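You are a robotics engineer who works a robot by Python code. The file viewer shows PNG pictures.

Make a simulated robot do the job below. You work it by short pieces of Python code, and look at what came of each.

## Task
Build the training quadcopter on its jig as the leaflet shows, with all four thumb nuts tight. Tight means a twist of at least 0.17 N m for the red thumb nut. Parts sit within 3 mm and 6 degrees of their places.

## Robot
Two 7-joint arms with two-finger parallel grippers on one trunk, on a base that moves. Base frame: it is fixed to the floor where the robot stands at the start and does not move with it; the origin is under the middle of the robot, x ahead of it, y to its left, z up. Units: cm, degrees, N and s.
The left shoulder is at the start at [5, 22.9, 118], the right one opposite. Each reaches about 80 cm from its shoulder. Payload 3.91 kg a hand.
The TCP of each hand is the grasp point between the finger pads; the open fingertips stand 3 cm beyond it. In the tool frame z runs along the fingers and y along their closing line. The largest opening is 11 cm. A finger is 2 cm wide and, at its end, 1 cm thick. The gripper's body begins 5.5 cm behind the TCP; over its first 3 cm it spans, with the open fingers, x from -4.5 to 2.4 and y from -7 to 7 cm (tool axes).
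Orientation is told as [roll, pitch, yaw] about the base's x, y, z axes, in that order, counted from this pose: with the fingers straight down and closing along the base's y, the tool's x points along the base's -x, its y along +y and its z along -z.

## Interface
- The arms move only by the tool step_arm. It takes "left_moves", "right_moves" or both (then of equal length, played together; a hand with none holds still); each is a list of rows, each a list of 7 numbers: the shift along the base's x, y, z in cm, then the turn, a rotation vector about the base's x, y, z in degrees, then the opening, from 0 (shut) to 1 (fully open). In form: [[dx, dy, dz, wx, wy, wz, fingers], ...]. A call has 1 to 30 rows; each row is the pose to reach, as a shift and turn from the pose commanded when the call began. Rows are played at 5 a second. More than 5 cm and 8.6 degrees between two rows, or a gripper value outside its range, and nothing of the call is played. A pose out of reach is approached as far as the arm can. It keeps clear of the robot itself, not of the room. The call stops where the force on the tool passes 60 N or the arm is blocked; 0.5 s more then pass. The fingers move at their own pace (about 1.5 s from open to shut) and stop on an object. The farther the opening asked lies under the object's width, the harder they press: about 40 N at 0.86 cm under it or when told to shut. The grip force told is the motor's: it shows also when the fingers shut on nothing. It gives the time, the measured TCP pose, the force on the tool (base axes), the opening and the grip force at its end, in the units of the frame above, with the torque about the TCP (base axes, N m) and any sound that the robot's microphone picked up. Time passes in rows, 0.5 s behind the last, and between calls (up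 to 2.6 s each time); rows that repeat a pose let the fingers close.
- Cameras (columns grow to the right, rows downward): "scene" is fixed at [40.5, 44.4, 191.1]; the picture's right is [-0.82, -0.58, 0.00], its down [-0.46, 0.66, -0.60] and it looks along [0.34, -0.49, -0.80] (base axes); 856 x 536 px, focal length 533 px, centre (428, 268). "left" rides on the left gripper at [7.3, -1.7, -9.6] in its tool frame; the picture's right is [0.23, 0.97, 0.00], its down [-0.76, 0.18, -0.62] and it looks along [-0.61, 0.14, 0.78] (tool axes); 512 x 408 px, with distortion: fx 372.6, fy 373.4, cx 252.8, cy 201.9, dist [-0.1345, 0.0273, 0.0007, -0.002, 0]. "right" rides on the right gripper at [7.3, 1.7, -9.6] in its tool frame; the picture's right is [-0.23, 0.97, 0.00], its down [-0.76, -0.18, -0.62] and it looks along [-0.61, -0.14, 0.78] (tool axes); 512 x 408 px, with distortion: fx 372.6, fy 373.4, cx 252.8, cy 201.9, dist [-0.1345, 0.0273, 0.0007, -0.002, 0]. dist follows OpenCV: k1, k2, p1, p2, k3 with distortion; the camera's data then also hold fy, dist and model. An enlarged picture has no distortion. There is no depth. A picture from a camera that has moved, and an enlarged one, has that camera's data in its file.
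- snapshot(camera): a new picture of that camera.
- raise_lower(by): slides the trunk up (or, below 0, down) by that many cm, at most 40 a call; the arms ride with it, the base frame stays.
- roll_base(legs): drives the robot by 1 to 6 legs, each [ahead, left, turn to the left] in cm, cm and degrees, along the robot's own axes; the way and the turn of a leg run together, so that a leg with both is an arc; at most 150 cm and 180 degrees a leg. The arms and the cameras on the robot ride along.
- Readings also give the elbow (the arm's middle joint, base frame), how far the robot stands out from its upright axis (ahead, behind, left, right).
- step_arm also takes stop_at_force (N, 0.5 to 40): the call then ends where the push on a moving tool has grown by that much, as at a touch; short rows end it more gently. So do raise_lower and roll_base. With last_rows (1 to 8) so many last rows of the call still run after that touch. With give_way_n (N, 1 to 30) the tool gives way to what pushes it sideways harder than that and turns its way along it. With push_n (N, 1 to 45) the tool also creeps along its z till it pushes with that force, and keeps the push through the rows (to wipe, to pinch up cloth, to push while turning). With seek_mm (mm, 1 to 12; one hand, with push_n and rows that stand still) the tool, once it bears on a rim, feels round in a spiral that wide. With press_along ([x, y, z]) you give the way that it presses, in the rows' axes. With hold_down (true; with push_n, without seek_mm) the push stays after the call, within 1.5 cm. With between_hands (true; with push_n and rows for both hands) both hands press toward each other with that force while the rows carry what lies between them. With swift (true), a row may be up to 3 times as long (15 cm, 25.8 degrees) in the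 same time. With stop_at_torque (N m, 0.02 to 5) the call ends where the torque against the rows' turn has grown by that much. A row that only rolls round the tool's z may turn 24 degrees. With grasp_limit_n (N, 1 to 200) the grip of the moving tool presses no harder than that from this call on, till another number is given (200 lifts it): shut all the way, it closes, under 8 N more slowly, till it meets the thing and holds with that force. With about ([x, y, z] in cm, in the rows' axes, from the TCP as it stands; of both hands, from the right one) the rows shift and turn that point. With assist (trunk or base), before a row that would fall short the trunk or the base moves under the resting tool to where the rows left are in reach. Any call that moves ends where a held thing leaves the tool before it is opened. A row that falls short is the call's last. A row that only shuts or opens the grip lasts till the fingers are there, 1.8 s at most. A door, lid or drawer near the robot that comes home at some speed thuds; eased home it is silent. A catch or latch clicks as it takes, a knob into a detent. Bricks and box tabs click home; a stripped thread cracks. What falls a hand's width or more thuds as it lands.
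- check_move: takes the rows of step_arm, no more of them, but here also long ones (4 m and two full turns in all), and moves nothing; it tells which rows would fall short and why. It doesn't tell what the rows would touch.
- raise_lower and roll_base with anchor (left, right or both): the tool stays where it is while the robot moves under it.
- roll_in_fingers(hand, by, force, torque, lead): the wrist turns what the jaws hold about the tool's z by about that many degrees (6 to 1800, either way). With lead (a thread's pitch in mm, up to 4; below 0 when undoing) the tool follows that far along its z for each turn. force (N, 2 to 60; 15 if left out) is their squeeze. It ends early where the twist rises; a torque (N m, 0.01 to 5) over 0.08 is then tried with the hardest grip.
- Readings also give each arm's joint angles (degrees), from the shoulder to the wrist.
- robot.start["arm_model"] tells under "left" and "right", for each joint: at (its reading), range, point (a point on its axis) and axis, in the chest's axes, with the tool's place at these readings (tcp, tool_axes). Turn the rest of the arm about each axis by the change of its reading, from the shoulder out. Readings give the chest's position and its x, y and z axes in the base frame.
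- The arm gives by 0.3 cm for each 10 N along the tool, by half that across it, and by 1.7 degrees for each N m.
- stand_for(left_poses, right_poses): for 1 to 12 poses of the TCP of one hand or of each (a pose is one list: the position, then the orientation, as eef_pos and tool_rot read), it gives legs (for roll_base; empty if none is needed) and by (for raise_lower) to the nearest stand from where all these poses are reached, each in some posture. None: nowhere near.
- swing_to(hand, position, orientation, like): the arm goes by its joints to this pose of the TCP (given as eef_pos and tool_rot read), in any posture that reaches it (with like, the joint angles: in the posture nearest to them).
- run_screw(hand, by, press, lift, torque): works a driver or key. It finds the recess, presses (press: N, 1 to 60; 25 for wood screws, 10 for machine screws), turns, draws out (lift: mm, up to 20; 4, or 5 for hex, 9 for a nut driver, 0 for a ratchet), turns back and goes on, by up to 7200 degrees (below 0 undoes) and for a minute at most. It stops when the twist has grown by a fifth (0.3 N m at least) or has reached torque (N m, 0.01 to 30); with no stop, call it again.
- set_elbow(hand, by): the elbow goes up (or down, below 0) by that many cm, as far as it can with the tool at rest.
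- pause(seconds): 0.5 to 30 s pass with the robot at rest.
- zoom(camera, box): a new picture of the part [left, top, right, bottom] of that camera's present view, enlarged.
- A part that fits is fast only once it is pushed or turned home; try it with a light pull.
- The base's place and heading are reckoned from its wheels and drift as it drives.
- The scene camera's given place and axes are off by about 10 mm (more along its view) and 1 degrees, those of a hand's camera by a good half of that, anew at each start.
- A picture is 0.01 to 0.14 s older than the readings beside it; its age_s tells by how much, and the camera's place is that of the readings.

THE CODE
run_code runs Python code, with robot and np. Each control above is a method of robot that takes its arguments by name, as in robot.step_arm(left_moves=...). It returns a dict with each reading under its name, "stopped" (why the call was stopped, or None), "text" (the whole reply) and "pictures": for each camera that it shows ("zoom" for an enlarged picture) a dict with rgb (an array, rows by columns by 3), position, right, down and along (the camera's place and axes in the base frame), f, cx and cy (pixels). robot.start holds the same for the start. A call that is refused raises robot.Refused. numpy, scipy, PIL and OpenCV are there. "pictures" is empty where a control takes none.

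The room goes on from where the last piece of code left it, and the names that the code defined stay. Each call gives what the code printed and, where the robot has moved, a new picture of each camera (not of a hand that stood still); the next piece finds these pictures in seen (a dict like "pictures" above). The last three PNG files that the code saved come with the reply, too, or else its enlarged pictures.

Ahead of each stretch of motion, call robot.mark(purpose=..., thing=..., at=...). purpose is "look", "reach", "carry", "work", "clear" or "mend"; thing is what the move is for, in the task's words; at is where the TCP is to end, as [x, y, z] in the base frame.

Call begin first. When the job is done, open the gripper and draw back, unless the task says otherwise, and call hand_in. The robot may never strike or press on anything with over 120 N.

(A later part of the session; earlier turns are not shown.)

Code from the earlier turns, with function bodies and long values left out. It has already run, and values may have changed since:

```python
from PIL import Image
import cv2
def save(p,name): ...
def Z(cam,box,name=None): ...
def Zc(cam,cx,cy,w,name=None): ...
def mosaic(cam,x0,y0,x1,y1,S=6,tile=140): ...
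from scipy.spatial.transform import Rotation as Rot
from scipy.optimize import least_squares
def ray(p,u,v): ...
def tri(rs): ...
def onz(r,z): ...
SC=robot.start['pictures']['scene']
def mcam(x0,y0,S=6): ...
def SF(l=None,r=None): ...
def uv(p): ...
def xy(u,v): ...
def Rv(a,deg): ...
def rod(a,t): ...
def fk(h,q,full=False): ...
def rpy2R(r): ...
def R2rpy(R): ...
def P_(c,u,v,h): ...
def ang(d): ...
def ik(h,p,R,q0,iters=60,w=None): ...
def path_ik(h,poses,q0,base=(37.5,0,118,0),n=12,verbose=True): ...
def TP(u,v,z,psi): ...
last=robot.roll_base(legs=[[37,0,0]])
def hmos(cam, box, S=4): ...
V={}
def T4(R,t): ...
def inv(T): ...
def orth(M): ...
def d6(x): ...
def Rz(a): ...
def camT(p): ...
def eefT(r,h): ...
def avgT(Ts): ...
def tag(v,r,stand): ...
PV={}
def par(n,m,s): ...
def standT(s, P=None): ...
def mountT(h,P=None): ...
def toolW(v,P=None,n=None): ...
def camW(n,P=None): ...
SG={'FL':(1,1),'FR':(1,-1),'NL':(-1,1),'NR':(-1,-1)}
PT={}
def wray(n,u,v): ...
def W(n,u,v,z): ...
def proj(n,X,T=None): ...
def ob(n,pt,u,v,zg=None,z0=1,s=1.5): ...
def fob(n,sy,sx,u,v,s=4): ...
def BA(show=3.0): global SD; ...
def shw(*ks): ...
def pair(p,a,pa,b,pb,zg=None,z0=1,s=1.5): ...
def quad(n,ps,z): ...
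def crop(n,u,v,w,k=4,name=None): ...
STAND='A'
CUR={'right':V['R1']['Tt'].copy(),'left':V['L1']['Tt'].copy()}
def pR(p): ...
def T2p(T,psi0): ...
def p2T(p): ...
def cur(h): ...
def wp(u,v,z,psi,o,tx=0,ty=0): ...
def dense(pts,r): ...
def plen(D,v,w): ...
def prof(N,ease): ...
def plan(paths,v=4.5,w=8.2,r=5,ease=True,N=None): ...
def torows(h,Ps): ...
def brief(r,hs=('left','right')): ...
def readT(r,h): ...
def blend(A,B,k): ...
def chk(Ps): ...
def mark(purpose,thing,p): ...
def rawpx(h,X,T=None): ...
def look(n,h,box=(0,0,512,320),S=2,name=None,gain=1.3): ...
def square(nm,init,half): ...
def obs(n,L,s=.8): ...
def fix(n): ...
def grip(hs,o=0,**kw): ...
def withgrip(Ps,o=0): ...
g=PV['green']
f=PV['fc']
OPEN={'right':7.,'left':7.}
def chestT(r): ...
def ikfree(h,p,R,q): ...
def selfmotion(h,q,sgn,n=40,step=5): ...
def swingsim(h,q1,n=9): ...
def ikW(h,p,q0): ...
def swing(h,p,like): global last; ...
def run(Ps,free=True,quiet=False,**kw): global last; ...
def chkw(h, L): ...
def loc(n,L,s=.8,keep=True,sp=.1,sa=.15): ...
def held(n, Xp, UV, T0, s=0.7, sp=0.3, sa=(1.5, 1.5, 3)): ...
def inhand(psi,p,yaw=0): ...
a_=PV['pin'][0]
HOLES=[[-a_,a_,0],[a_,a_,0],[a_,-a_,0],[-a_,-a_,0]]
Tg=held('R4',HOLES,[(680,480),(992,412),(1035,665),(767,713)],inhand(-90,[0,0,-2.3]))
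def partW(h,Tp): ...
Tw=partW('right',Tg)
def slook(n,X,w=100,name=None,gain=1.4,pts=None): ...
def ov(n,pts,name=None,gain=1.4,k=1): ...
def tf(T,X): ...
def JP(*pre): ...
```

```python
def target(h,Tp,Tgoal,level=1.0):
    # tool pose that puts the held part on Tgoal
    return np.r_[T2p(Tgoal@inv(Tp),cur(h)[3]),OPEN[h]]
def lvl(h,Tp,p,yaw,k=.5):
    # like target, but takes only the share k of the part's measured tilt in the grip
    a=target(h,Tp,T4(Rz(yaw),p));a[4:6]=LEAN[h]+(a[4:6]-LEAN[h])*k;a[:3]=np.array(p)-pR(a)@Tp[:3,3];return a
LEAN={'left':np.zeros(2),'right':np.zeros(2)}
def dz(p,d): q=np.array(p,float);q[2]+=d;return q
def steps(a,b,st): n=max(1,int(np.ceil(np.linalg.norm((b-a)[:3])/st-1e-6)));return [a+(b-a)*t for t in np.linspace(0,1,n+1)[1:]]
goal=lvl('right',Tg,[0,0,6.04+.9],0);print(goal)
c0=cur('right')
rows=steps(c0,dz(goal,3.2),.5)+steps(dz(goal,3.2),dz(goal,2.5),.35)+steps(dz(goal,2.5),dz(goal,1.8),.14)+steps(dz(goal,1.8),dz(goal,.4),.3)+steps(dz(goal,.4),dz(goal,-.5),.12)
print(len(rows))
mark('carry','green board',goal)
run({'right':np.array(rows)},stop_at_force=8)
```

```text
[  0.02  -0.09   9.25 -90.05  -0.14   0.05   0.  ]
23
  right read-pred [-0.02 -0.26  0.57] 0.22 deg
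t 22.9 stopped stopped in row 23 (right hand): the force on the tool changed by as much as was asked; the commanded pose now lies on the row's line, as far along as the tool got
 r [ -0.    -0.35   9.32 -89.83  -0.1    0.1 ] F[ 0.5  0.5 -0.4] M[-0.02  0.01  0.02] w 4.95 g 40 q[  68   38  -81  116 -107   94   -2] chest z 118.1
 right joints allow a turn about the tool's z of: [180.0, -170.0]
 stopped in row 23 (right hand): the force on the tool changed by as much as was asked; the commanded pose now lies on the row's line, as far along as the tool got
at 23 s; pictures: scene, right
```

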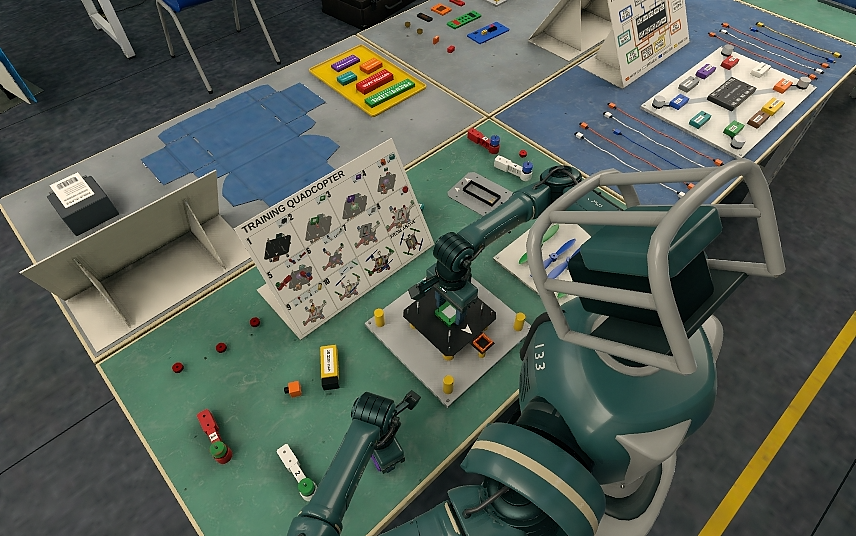

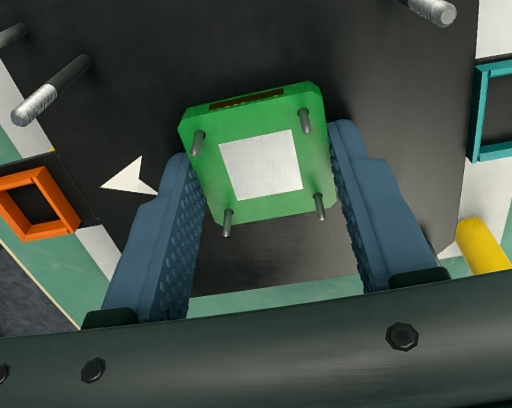

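```python
look('R5','right',box=(0,0,512,280),S=2.5,name='a.png',gain=1.6)
T_=T4(np.eye(3),[0,0,6.04]);c_=2.45
slook('s1',[0,0,7],60,'b.png',gain=2,pts=[[c_,c_-.3,6.04],[c_-.3,c_,6.04],[-c_+.3,c_,6.04],[-c_,c_-.3,6.04],[-c_+.3,c_,6.94],[-c_,c_-.3,6.94]]+JP('pin','stud'))
```

```text
R5 (787, 1430, 3)
at 23 s; pictures: a.png, b.png
```

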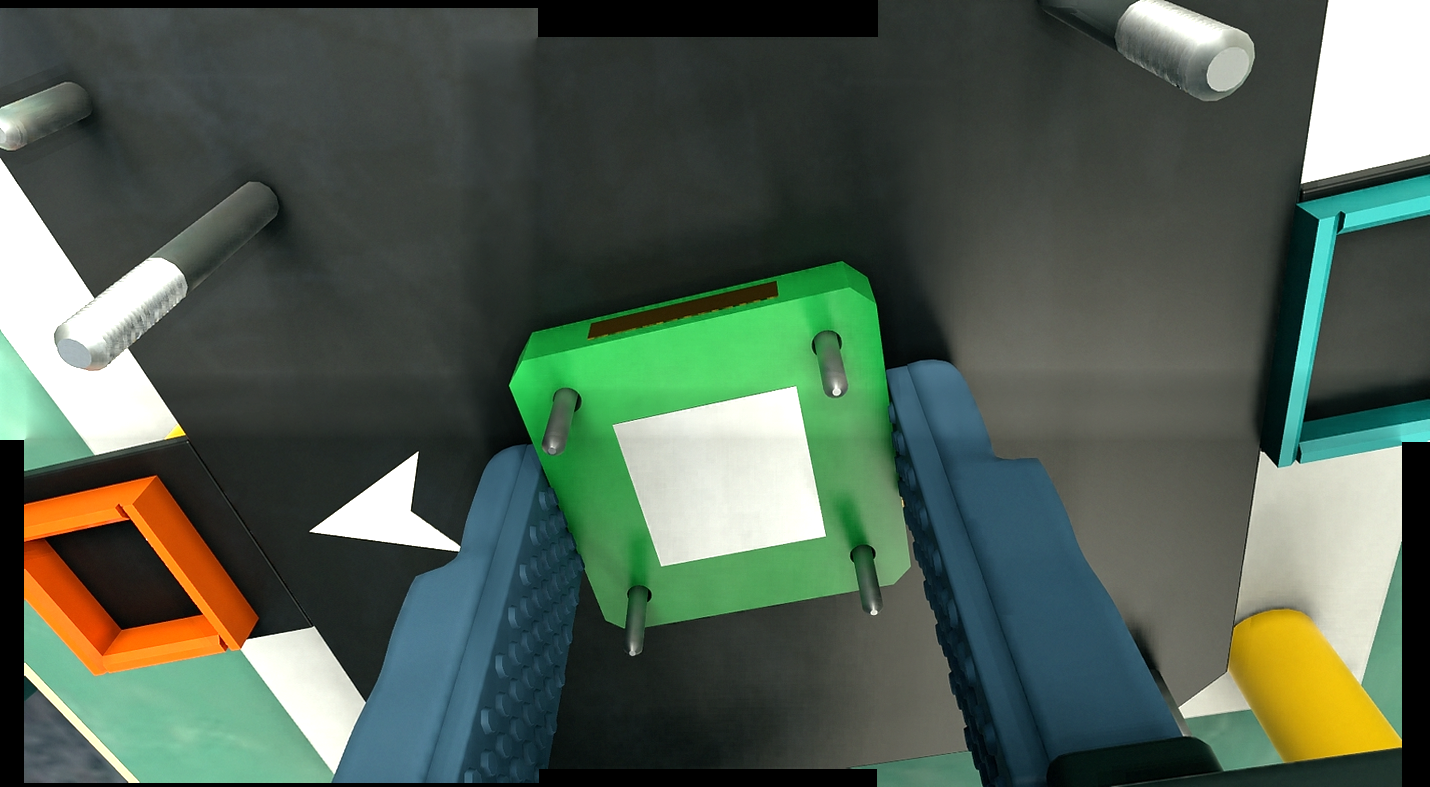

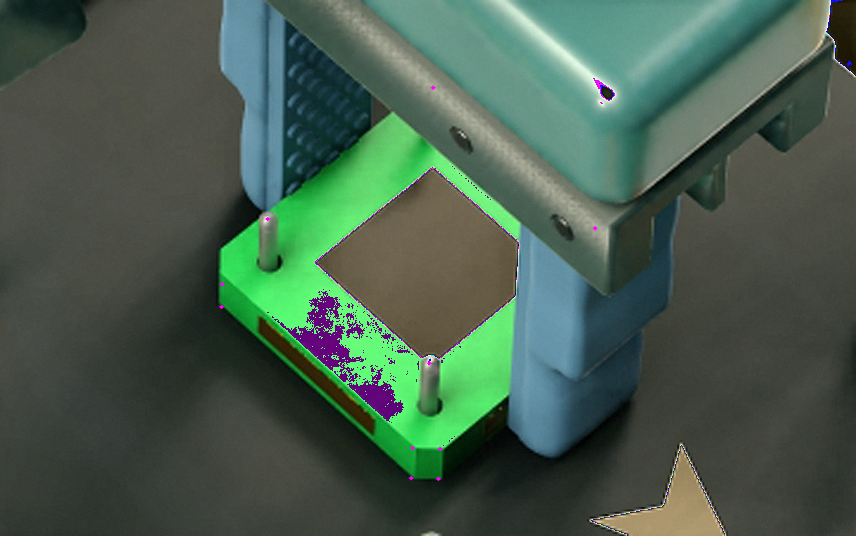

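```python
obs('R5',[('studNL',74,352),('studFL',1228,68),('pinNL',552,447),('pinFL',836,391),('pinFR',874,611),('pinNR',633,652),('arT',309,531),('arL',419,451)],s=1)
BA();shw('mount_right','zt','stud','pin','arrow','dvR5','plfR','plfL');fix('R5')
def ov(n,pts,name=None,gain=1.4,k=1):
    im=np.clip(V[n]['rgb']*float(gain),0,255).astype(np.uint8).copy()
    if k!=1: im=cv2.resize(im,None,fx=k,fy=k,interpolation=cv2.INTER_CUBIC)
    if pts is not None:
        for u,v in np.atleast_2d(proj(n,np.array(pts))): cv2.circle(im,(int(((u+.5)*k-.5)*16),int(((v+.5)*k-.5)*16)),24,(255,0,255),-1,cv2.LINE_AA,4)
    if name: Image.fromarray(im).save(name)
    return im
Tt=inv(standT(STAND))@CUR['right']
box=[[x,y,z] for x in(2.4,-4.5) for y in(-7,7) for z in(-5.5,-8.5)]+[[0,0,-19],[0,0,-13.5]]
slook('s1',[0,0,20],170,'a.png',pts=tf(Tt,box),gain=1.6)
V['S']=dict({k:v for k,v in SC.items() if k!='dist'},cam='scene')
for z in(27,28,29): print(W('S',234.3,228.2,z),W('S',391.4,138.1,z))
print('edge',W('S',375,533,0),W('S',678,236,0),'chest',(inv(standT(STAND))@chestT(last))[:3,3])
print('base plate corner',W('R1',1219,1151,0.2))
print('arm1',PT['a1o'](PV),W('sC',264,666,2.56),'arm2',PT['a2i'](PV),PT['a2o'](PV),'arm3',W('sB',406,96,2.56),W('sB',439,116,2.56),'arm4',W('sB',570,264,2.56),W('sB',611,282,2.56))
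print([ (k,PT[k](PV)) for k in('nut1','nut2','nut3','nut4')])
rxl=quad('R1',[(1022+(x-612)/4.5,989+y/4.5) for x,y in [(742,303),(932,222),(1096,415),(905,497)]],1.8)
```

```text
rms 0.5286941317081006 fing 1.98612024894908
mount_right [-0.168, -0.333, 0.274, 0.07, -0.943, -0.005] +- [0.026, 0.039, 0.053, 0.074, 0.077, 0.064]
zt [81.793] +- [0.1]
stud [4.997, 10.521] +- [0.008, 0.079]
pin [1.8, 8.298] +- [0.004, 0.078]
arrow [-6.998, -4.602, 1.004, 6.041] +- [0.015, 0.01, 0.007, 0.077]
dvR5 [0.132, 0.003, 0.05, 0.026, 0.024, 0.086] +- [0.036, 0.034, 0.039, 0.088, 0.082, 0.065]
plfR [20.56, -14.755, 0.442] +- [0.06, 0.034, 0.101]
plfL [20.881, 27.255, 0.565] +- [0.069, 0.043, 0.088]
fix right [  0.02  -0.15   9.21 -89.94  -0.07   0.13   0.  ]
[35.55 27.2  27.  ] [ 35.14 -14.44  27.  ]
[34.57 27.44 28.  ] [ 34.16 -13.68  28.  ]
[33.59 27.69 29.  ] [ 33.19 -12.92  29.  ]
edge [-22.08  40.6    0.  ] [-21.35 -64.41   0.  ] chest [-39.48   3.17  36.27]
base plate corner [ 39.8 -14.9   0.2]
arm1 [16.11 52.84  2.55] [18.38 52.54  2.56] arm2 [ 0.86 44.53  2.55] [-1.4  44.7   2.55] arm3 [ 44.38 -53.47   2.56] [ 42.11 -53.56   2.56] arm4 [ 29.91 -50.1    2.56] [ 27.65 -50.59   2.56]
[('nut1', array([31.87, 32.55,  1.37])), ('nut2', array([31.27, 41.76,  1.37])), ('nut3', array([33.36, 51.36,  1.37])), ('nut4', array([ 27.91, -58.41,   1.37]))]
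c [ 32.96 -20.46   1.8 ] [(-151.2, 2.92), (119.2, 2.05), (30.1, 2.88), (-59.7, 2.12)]
at 23 s; pictures: a.png
```

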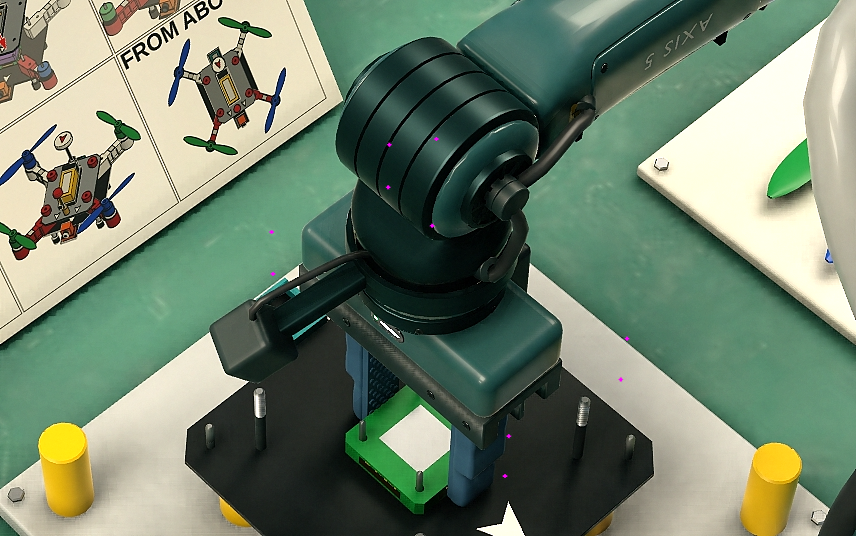

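```python
def lean(al,phi): return al*np.array([-np.sin(np.radians(phi)),np.cos(np.radians(phi))])
def tipwp(u,v,ztip,psi,o,al=0,phi=0,back=0):
    p=wp(u,v,ztip,psi,o,*lean(al,phi));p[:3]-=pR(p)[:,2]*(3+back);return p
for al in(18,22,26):
    print(al,end=' ');chkw('right',[wp(0,0,18,-90,6.5),tipwp(32.96,-20.46,1.1,-150.4,4,al,209.6,7),tipwp(32.96,-20.46,1.1,-150.4,4,al,209.6)])
for al in(10,15,20):
    print(al,end=' ');chkw('left',[wp(-12,30,15,78,0),tipwp(16.6,52.8,1,172.5,4,al,172.5,7),tipwp(16.6,52.8,1,172.5,4,al,172.5)])
for nm,a_,b_,c_ in[('teal FL',(337,293),(1636,113),None),('teal NL',(387,338),(1393,157),(1297,206)),('teal NR',(459,285),(1393,412),(1279,467)),('or FL',(708,617),(312,452),(133,501)),('or NR',(828,612),(262,637),(98,675))]:
    print(nm,tri([wray('sA',*a_),wray('R4',*b_)]+([wray('R5',*c_)] if c_ else [])))
print('or floor',tri([wray('R4',280,595),wray('R5',120,629)]),tri([wray('R4',371,577),wray('R5',203,614),wray('sA',769,588)]))
```

```text
18 right 3 rows: every row is in reach
22 right 3 rows: every row is in reach
26 right 3 rows: every row is in reach
10 left 3 rows: every row is in reach
15 left 3 rows: every row is in reach
20 left 3 rows: every row is in reach
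teal FL (array([10.84,  1.89,  6.6 ]), array([0.01, 0.01]))
teal NL (array([7.44, 2.31, 7.33]), array([0.15, 0.01, 0.15]))
teal NR (array([ 7.94, -1.83,  6.6 ]), array([0.05, 0.03, 0.03]))
or FL (array([-8.92,  1.56,  6.69]), array([0.09, 0.04, 0.05]))
or NR (array([-11.75,  -1.61,   6.75]), array([0.  , 0.02, 0.02]))
or floor (array([-11.45,  -1.22,   6.04]), array([0.02, 0.02])) (array([-9.46, -1.04,  6.32]), array([0.05, 0.03, 0.05]))
at 23 s; pictures: scene
```

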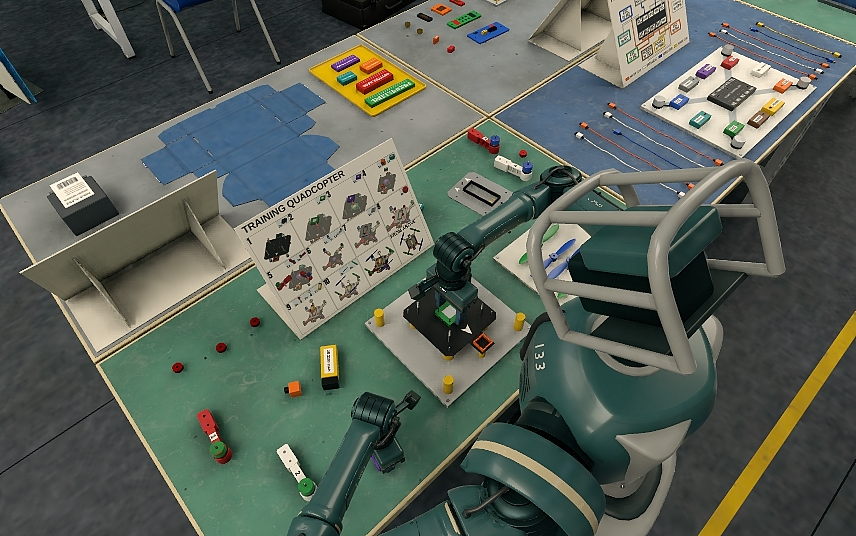

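```python
def pre(Ps,h,rows):
    # put rows ahead of hand h's path; the other hand starts at once and both are padded
    Ps=dict(Ps);Ps[h]=np.vstack([np.array(rows),Ps[h]]);n=max(len(P) for P in Ps.values())
    return {k:np.vstack([P]+[P[-1:]]*(n-len(P))) for k,P in Ps.items()}
def setop(p,o): return np.r_[p[:6],o]
c0=cur('right');rxpre=tipwp(32.96,-20.46,1.1,-150.4,4.2,20,209.6,6)
mark('clear','green board',c0);grip(['right'],6.3,quiet=True)
P1=plan({'right':[wp(0,0,17,-90,6.3),np.r_[14,-27,17,-125,lean(12,209.6),5],tipwp(32.96,-21.5,1.1,-150.4,4.2,20,209.6,10),rxpre],
         'left':[wp(f[0],f[1],18,f[2]+90,0),wp(-6,16,18,135,0),wp(0,0,18,180,0),wp(0,0,14.2,180,0)]},r=4,N=22)
for h in P1: print(h,np.linalg.norm(np.diff(P1[h][:,:3],axis=0),axis=1).max(),np.abs(np.diff(P1[h][:,3])).max())
print(np.linalg.norm(P1['left'][:,:2]-P1['right'][:,:2],axis=1))
chk(P1)
```

```text
right 2.6977828735492113 4.632803280860514
left 3.456107404761319 6.297795715342886
[32.99 32.93 33.66 35.92 37.26 38.21 39.16 40.11 41.06 42.01 42.96 43.91 44.72 44.98 44.06 42.6  41.33 40.28 39.32 38.   37.45 37.42]
22 rows: every row is in reach
at 24 s; pictures: scene, right
```

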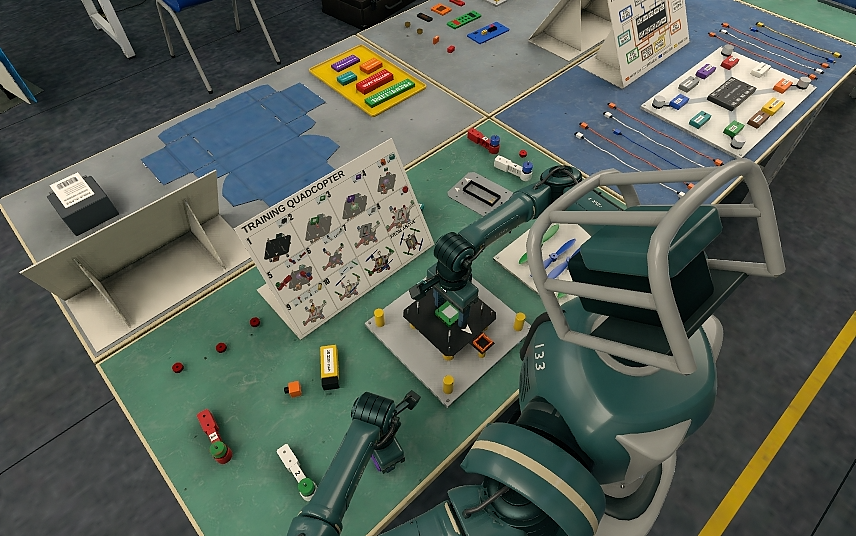

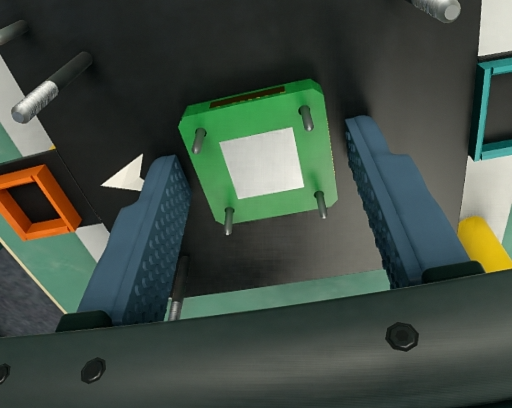

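```python
mark('carry','purple board',[0,0,14.2])
run(P1)
look('L3','left',box=(0,0,512,280),S=2.5,name='a.png',gain=1.5)
look('R6','right',box=(60,0,460,260),S=2.5,name='b.png',gain=1.3)
```

```text
right read-pred [-0.02 -0.07  0.04] 0.45 deg
  left read-pred [ 0.15 -0.13  0.06] 0.36 deg
t 28.4 stopped None
 r [  30.26  -22.05    9.6  -150.23    9.82  -16.97] F[-0.3 -0.1 -0.1] M[0.01 0.02 0.01] w 4.20 g 0 q[  68   45  -65   56 -104   69  -10]
 l [  0.15  -0.13  14.26 179.65   0.1   -0.  ] F[-0.2 -0.  -0.6] M[-0.02 -0.01 -0.01] w 4.53 g 40 q[ 87  -5 -93  85 -93  87  77] chest z 118.5
 left joints allow a turn about the tool's z of: [250.0, -90.0]
 right joints allow a turn about the tool's z of: [180.0, -160.0]
L3 (787, 1430, 3)
R6 (708, 1097, 3)
at 28 s; pictures: scene, right, left, a.png, b.png
```

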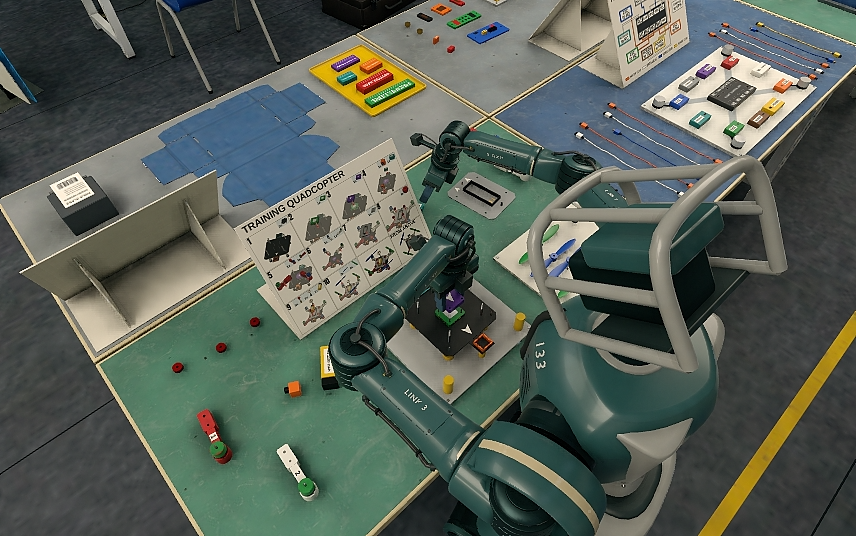

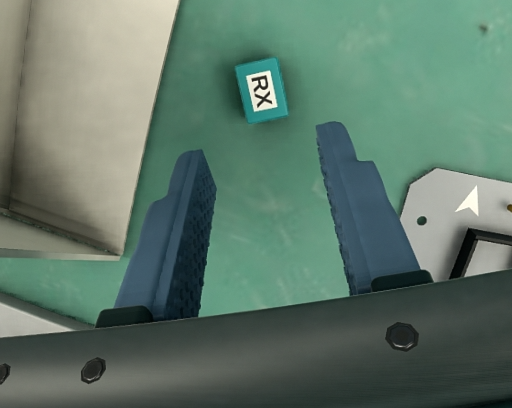

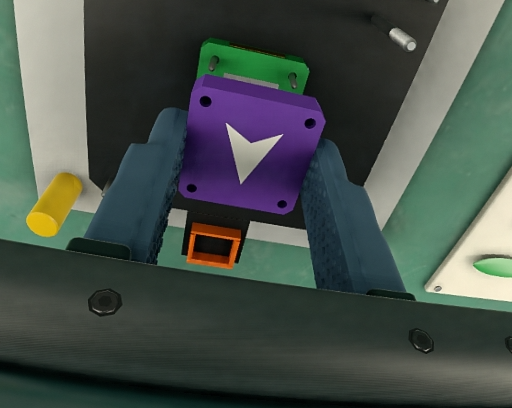

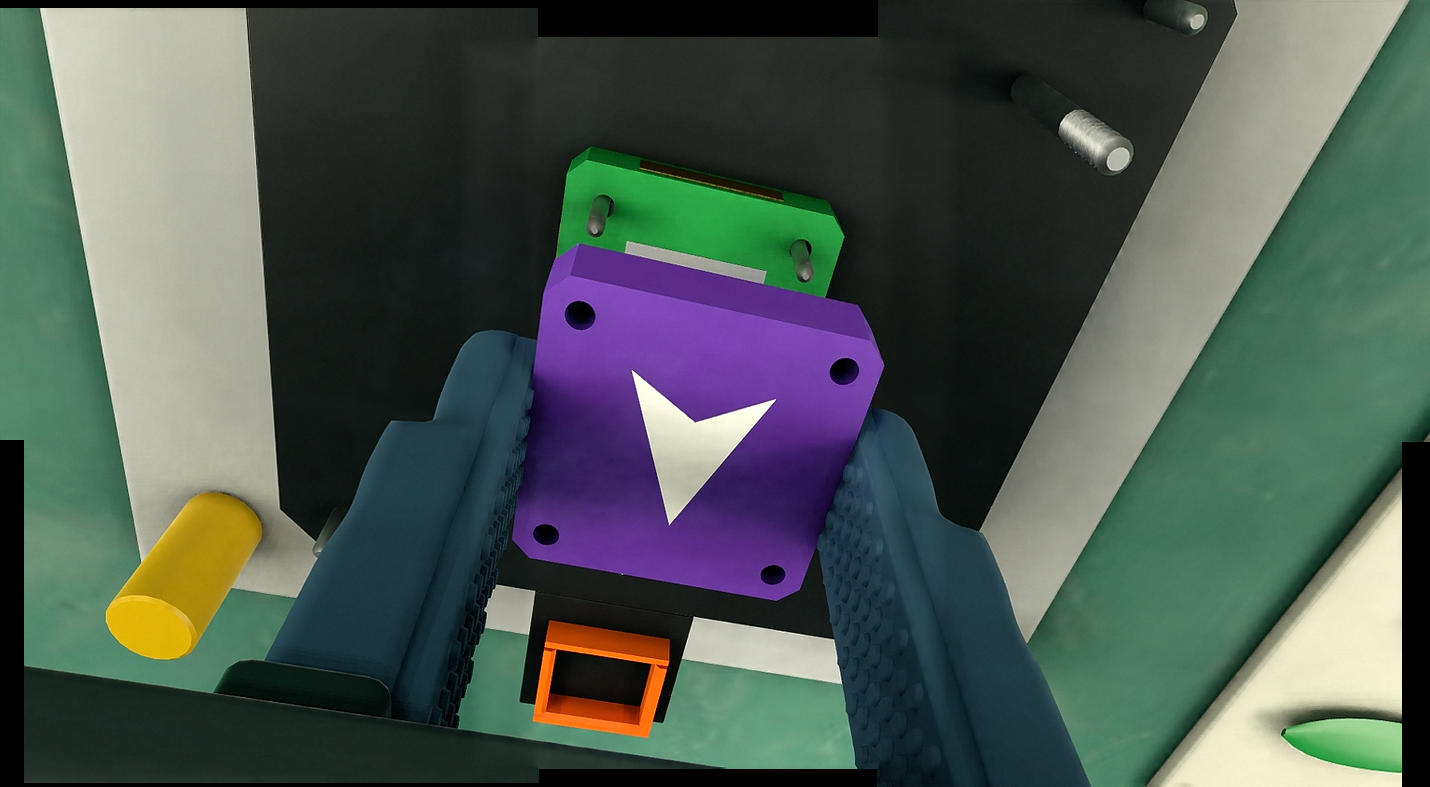

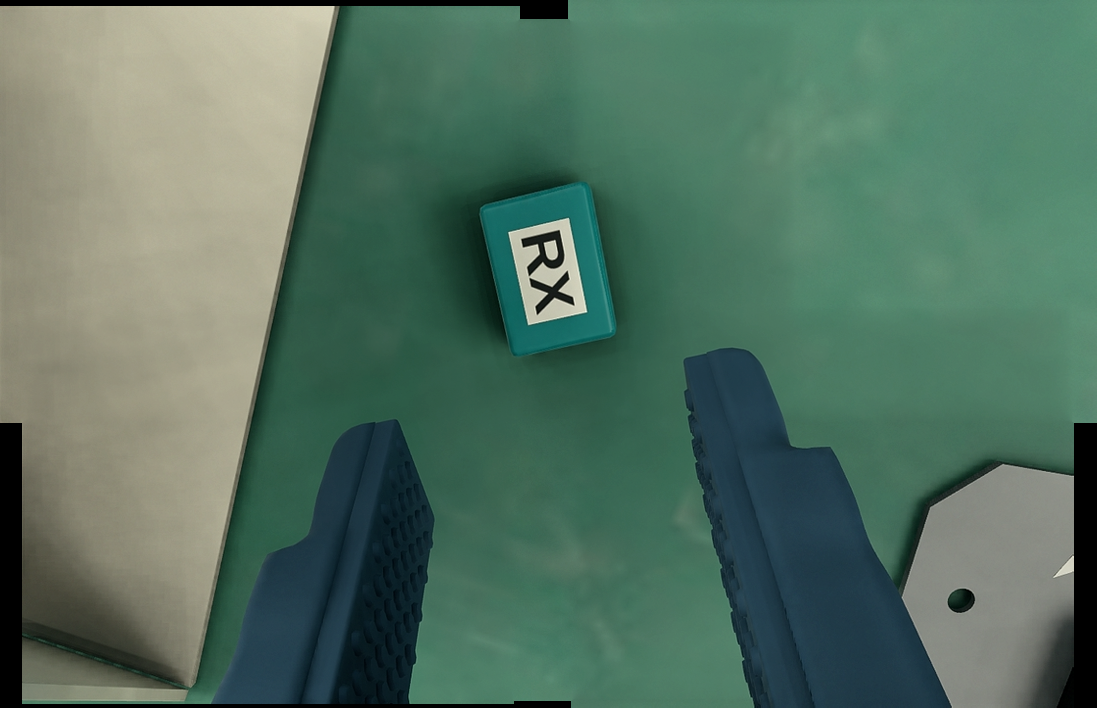

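```python
obs('L3',[('pinFL',595,232),('pinFR',805,277),('studFR',1118,159),('locFR',1197,20),('postNL',149,629)],s=1)
cr=lambda x,y:(1022+(x-612)/4.5,989+y/4.5)
for i,(a_,b_) in enumerate([((917,455),(569,218)),((1023,406),(508,232)),((921,285),(527,325)),((812,333),(587,312))]): pair('rxl%d'%i,'R6',b_,'R1',cr(*a_),'rx',1.8,s=.8)
obs('R6',[('th2',961,600)])
for a_ in [('R6',1,1,685,360),('R6',-1,1,396,420),('R6',-1,-1,434,520)]: fob(*a_,s=3)
BA();shw('mount_left','mount_right','zt','dvL3','dvR6','zrx');fix('L3');fix('R6')
Tf=held('L3',HOLES,[(546,535),(580,315),(844,371),(773,575)],inhand(180,[0,0,-2.0]))
Tw=partW('left',Tf)
slook('s1',[0,0,9],60,'a.png',pts=list(tf(Tw,HOLES))+JP('pin','stud'),gain=1.7)
g_=np.array([PT['rxl%d'%i](PV) for i in range(4)]);RX=g_.mean(0);RXa=ang(g_[0]+g_[1]-g_[2]-g_[3]);print(RX,RXa)
quad('R6',[(479,207),(589,181),(617,336),(513,357)],RX[2]-.05)
```

```text
rms 0.5426380296421766 fing 2.2397713911687704
  bad ('L3', 'pinFL', 595, 232, 1) [-2.19 -2.13]
mount_left [0.173, 0.263, 0.388, 0.577, 0.091, 0.406] +- [0.033, 0.043, 0.051, 0.1, 0.104, 0.075]
mount_right [-0.173, -0.335, 0.284, 0.072, -0.907, -0.02] +- [0.024, 0.038, 0.051, 0.073, 0.073, 0.063]
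zt [81.804] +- [0.094]
dvL3 [0.024, 0.02, 0.016, -0.085, 0.061, 0.037] +- [0.036, 0.035, 0.043, 0.092, 0.09, 0.074]
dvR6 [-0.019, 0.03, -0.017, -0.009, -0.008, -0.008] +- [0.052, 0.048, 0.054, 0.098, 0.098, 0.097]
zrx [1.662] +- [0.088]
fix left [  0.11  -0.11  14.21 179.72  -0.06  -0.03   0.  ]
fix right [  30.26  -22.05    9.56 -150.31    9.81  -17.08    4.2 ]
held d [ 0.03 -0.01 -0.14 -0.13  0.21  0.14] +- [0.02 0.01 0.03 0.4  0.37 0.16] res [[0.0, -0.1], [-0.0, 0.1], [0.1, -0.1], [-0.1, 0.1]]
part at [ 0.15 -0.12 12.07] rpy [-0.18  0.18 -0.14]
[ 33.2  -20.48   1.66] 29.3
c [ 33.21 -20.51   1.61] [(29.8, 2.94), (-60.7, 2.17), (-150.8, 2.95), (118.9, 2.14)]
at 28 s; pictures: a.png
```

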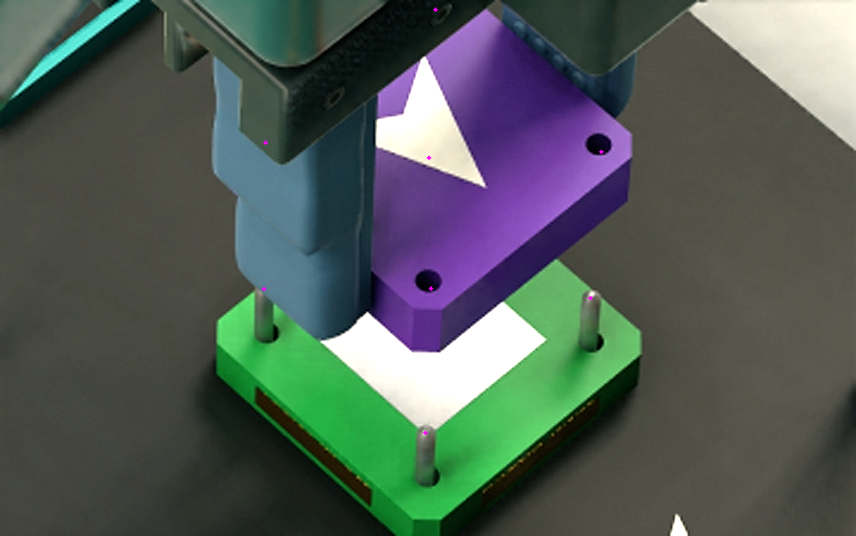

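```python
def joint(n,L,Xp,UVh,T0,sn=None,SL=(),SP=(),s=.8,sp=.3,sa=(1.5,1.5,3)):
    # hand view n: landmarks L, part points Xp seen at UVh; scene view sn: landmarks SL, part points SP=[(xyz,u,v)]
    gx=lambda L:np.array([PT[p](PV) if isinstance(p,str) else p for p,u,v in L],float).reshape(-1,3);gu=lambda L:np.array([l[1:] for l in L],float).reshape(-1,2)
    Tb=inv(standT(V[n]['stand']))@V[n]['Tt'];M=mountT(V[n]['cam']);Xp=np.array(Xp,float);UVh=np.array(UVh,float)
    def parts(x):
        T=Tb@d6(x[:6]);Tp=T0@d6(x[6:12]);r=[(proj(n,gx(L),T@M)-gu(L)).reshape(-1,2),(proj(n,tf(Tp,Xp),M)-UVh).reshape(-1,2)]
        if len(SL): r.append((proj(sn,gx(SL))+x[12:]-gu(SL)).reshape(-1,2))
        if len(SP): r.append((proj(sn,tf(T@Tp,gx(SP)))+x[12:]-gu(SP)).reshape(-1,2))
        return r
    r=least_squares(lambda x:np.r_[np.vstack(parts(x)).ravel()/s,x[:3]/.1,x[3:6]/.15,x[6:9]/sp,x[9:12]/sa,x[12:]/1.5],np.zeros(14))
    print('dv',r.x[:6],'held',r.x[6:12],'off',r.x[12:]);[print('  res',np.round(a,1).tolist()) for a in parts(r.x)]
    PV['dv'+n]=r.x[:6];fix(n);Tp=T0@d6(r.x[6:12]);partW(V[n]['cam'],Tp);return Tp
Tf=joint('L3',[('pinFL',595,232),('pinFR',805,277),('studFR',1118,159),('locFR',1197,20),('postNL',149,629)],HOLES,[(546,535),(580,315),(844,371),(773,575)],inhand(180,[0,0,-2.1]),'s1',[('pinNR',590,296),('pinNL',426,431)],[(HOLES[0],428,280),(HOLES[3],598,144)])
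ov('L3',JP('pin','stud','loc','post')+[PT['bbNR'](PV)],'a.png')
slook('s2',[0,0,9],143,'b.png',pts=JP('pin','stud','loc','post','bolt'),gain=1.7)
```

```text
dv [ 0.03  0.   -0.01 -0.17  0.05  0.04] held [ 0.08 -0.01  0.05  0.13 -0.13  0.15] off [ 0.57 -1.85]
  res [[-1.5, -1.9], [-0.1, -0.4], [-0.2, 0.5], [-0.1, 1.3], [1.3, 0.1]]
  res [[-0.6, 0.6], [-0.8, -0.2], [1.7, -0.5], [0.7, 0.4]]
  res [[0.7, -0.2], [-0.6, -0.5]]
  res [[-0.3, 0.8], [0.0, 0.4]]
fix left [  0.12  -0.09  14.23 179.72  -0.14  -0.02   0.  ]
part at [ 0.21 -0.1  12.18] rpy [-0.02 -0.14 -0.13]
at 28 s; pictures: a.png, b.png
```

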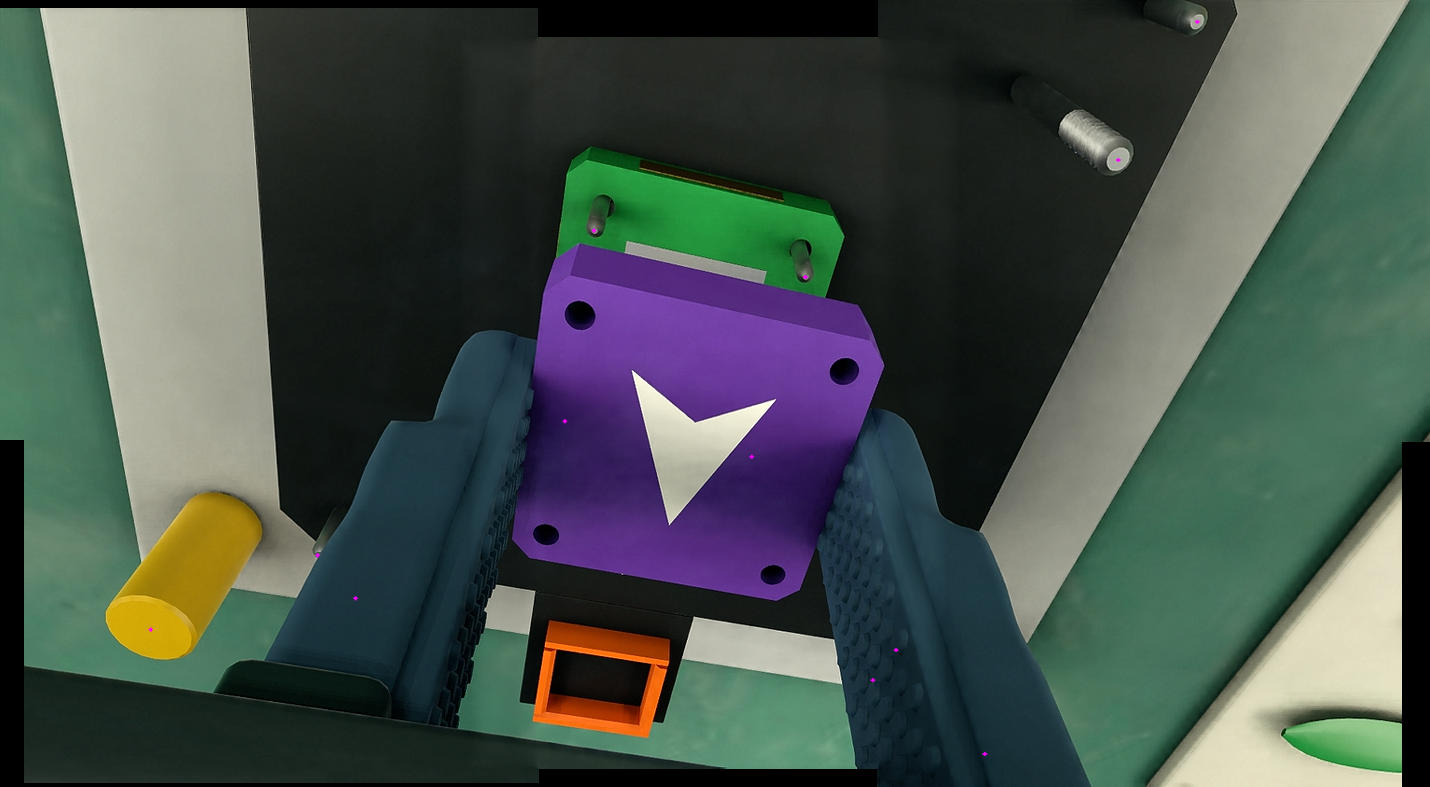

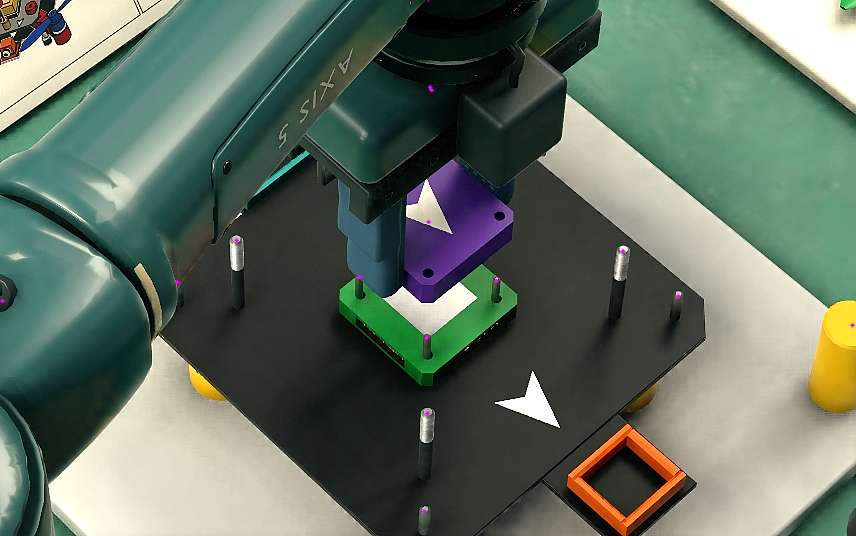

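```python
def insert(h,goal,enter,over=.5,force=8,slow=.14,**kw):
    c0=cur(h);hh=min(enter+.9,c0[2]-goal[2]-.3)
    rows=steps(c0,dz(goal,hh),.55)+steps(dz(goal,hh),dz(goal,enter+.2),.35)+steps(dz(goal,enter+.2),dz(goal,max(enter-.5,.3)),slow)
    if enter-.5>.35: rows+=steps(dz(goal,enter-.5),dz(goal,.3),.3)
    rows+=steps(dz(goal,.3),dz(goal,-over),.12);print(len(rows),'rows; goal',goal)
    return run({h:np.array(rows)},stop_at_force=force,**kw)
goal=lvl('left',Tf,[0.02,0,8.14],0)
mark('carry','purple board',goal)
insert('left',goal,1.36)
slook('s1',[0,0,8],60,'a.png',pts=JP('pin','stud')+[[-2.25,1.95,z] for z in(6.94,8.14)]+[[-1.95,2.25,z] for z in(6.94,8.14)],gain=1.7)
```

```text
20 rows; goal [ -0.06   0.01  10.19 179.85  -0.06   0.06   0.  ]
  left read-pred [-0.28  0.03  0.52] 0.48 deg
t 33.0 stopped stopped in row 20 (left hand): the force on the tool changed by as much as was asked; the commanded pose now lies on the row's line, as far along as the tool got
 l [ -0.33   0.04  10.21 180.32  -0.1   -0.  ] F[ 0.8 -0.3  1.4] M[-0.01 -0.04  0.01] w 4.53 g 40 q[ 83  -4 -96  84 -96  84  78] chest z 118.5
 left joints allow a turn about the tool's z of: [250.0, -90.0]
 stopped in row 20 (left hand): the force on the tool changed by as much as was asked; the commanded pose now lies on the row's line, as far along as the tool got
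at 33 s; pictures: scene, left, a.png
```

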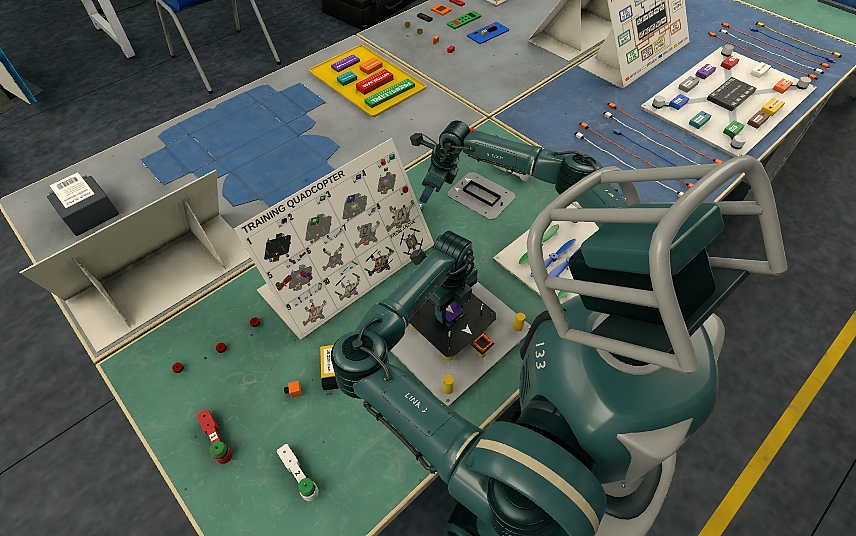

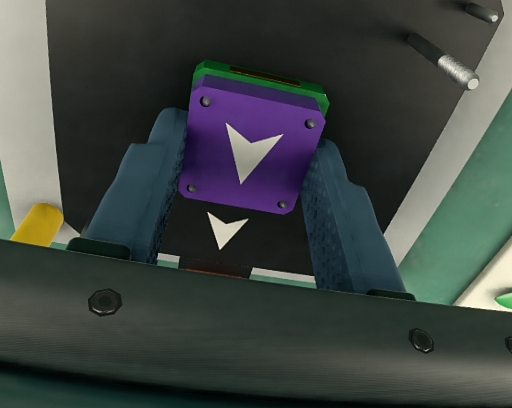

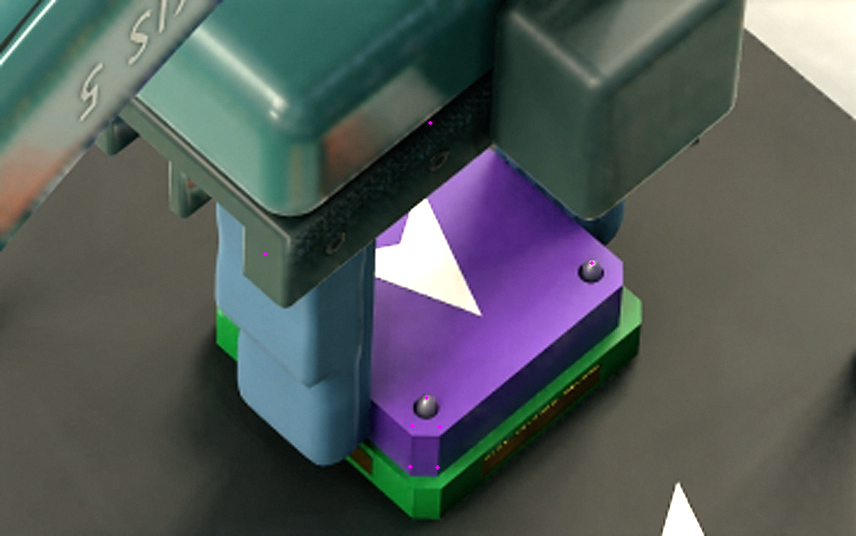

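```python
A_=[tri([wray('sC',*a),wray('L1',*b)]) for a,b in[((770,467),(1323,629)),((776,528),(1393,586)),((830,456),(1290,574))]];print(A_)
CAMc=(A_[1][0]+A_[2][0])/2;print(CAMc)
def merge(**Ps):
    n=max(len(P) for P in Ps.values());return {k:np.vstack([P]+[P[-1:]]*(n-len(P))) for k,P in Ps.items()}
def one(h,L,**kw): return plan({h:L},**kw)[h]
def hold(P,o,n=1): return np.vstack([P]+[setop(P[-1],o)]*n)
c0=cur('left');mark('clear','purple board',c0);grip(['left'],5.8,quiet=True)
rxg=tipwp(RX[0],RX[1],1.05,RXa-180,4.0,20,RXa+180)
P1=merge(left=one('left',[wp(0,0,17.5,180,5.8),wp(7,28,16,85,4.5),wp(CAMc[0],CAMc[1],10,59.5,4.2)],r=4),right=hold(one('right',[rxg],v=1.5),0,6))
chk(P1);mark('reach','receiver and camera',rxg)
run(P1)
look('L4','left',box=(60,0,460,260),S=2.5,name='a.png',gain=1.2)
look('R7','right',box=(120,60,400,260),S=4,name='b.png',gain=1.3)
```

```text
[(array([12.62, 35.68,  2.67]), array([0.02, 0.02])), (array([10.67, 36.81,  2.43]), array([0., 0.])), (array([11.63, 33.84,  2.46]), array([0.01, 0.01]))]
[11.15 35.33  2.44]
18 rows: every row is in reach
  left read-pred [ 0.3   0.2  -0.26] 0.24 deg
  right read-pred [-0.09 -0.1  -0.06] 0.27 deg
t 37.7 stopped None
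 l [11.46 35.52  9.74 59.42 -0.19 -0.12] F[-0.4 -0.7 -0.4] M[-0.01 -0.01  0.01] w 4.20 g 0 q[ 83  32 -93  70 -93  82 -94]
 r [  32.21  -21.08    3.81 -150.88    9.83  -17.65] F[-1.4 -0.6 -0.5] M[0.01 0.   0.01] w 2.08 g 40 q[  66   36  -65   41 -104   62  -17] chest z 118.5
 left joints allow a turn about the tool's z of: [70.0, -260.0]
 right joints allow a turn about the tool's z of: [190.0, -150.0]
L4 (708, 1097, 3)
R7 (835, 1170, 3)
at 38 s; pictures: scene, right, left, a.png, b.png
```

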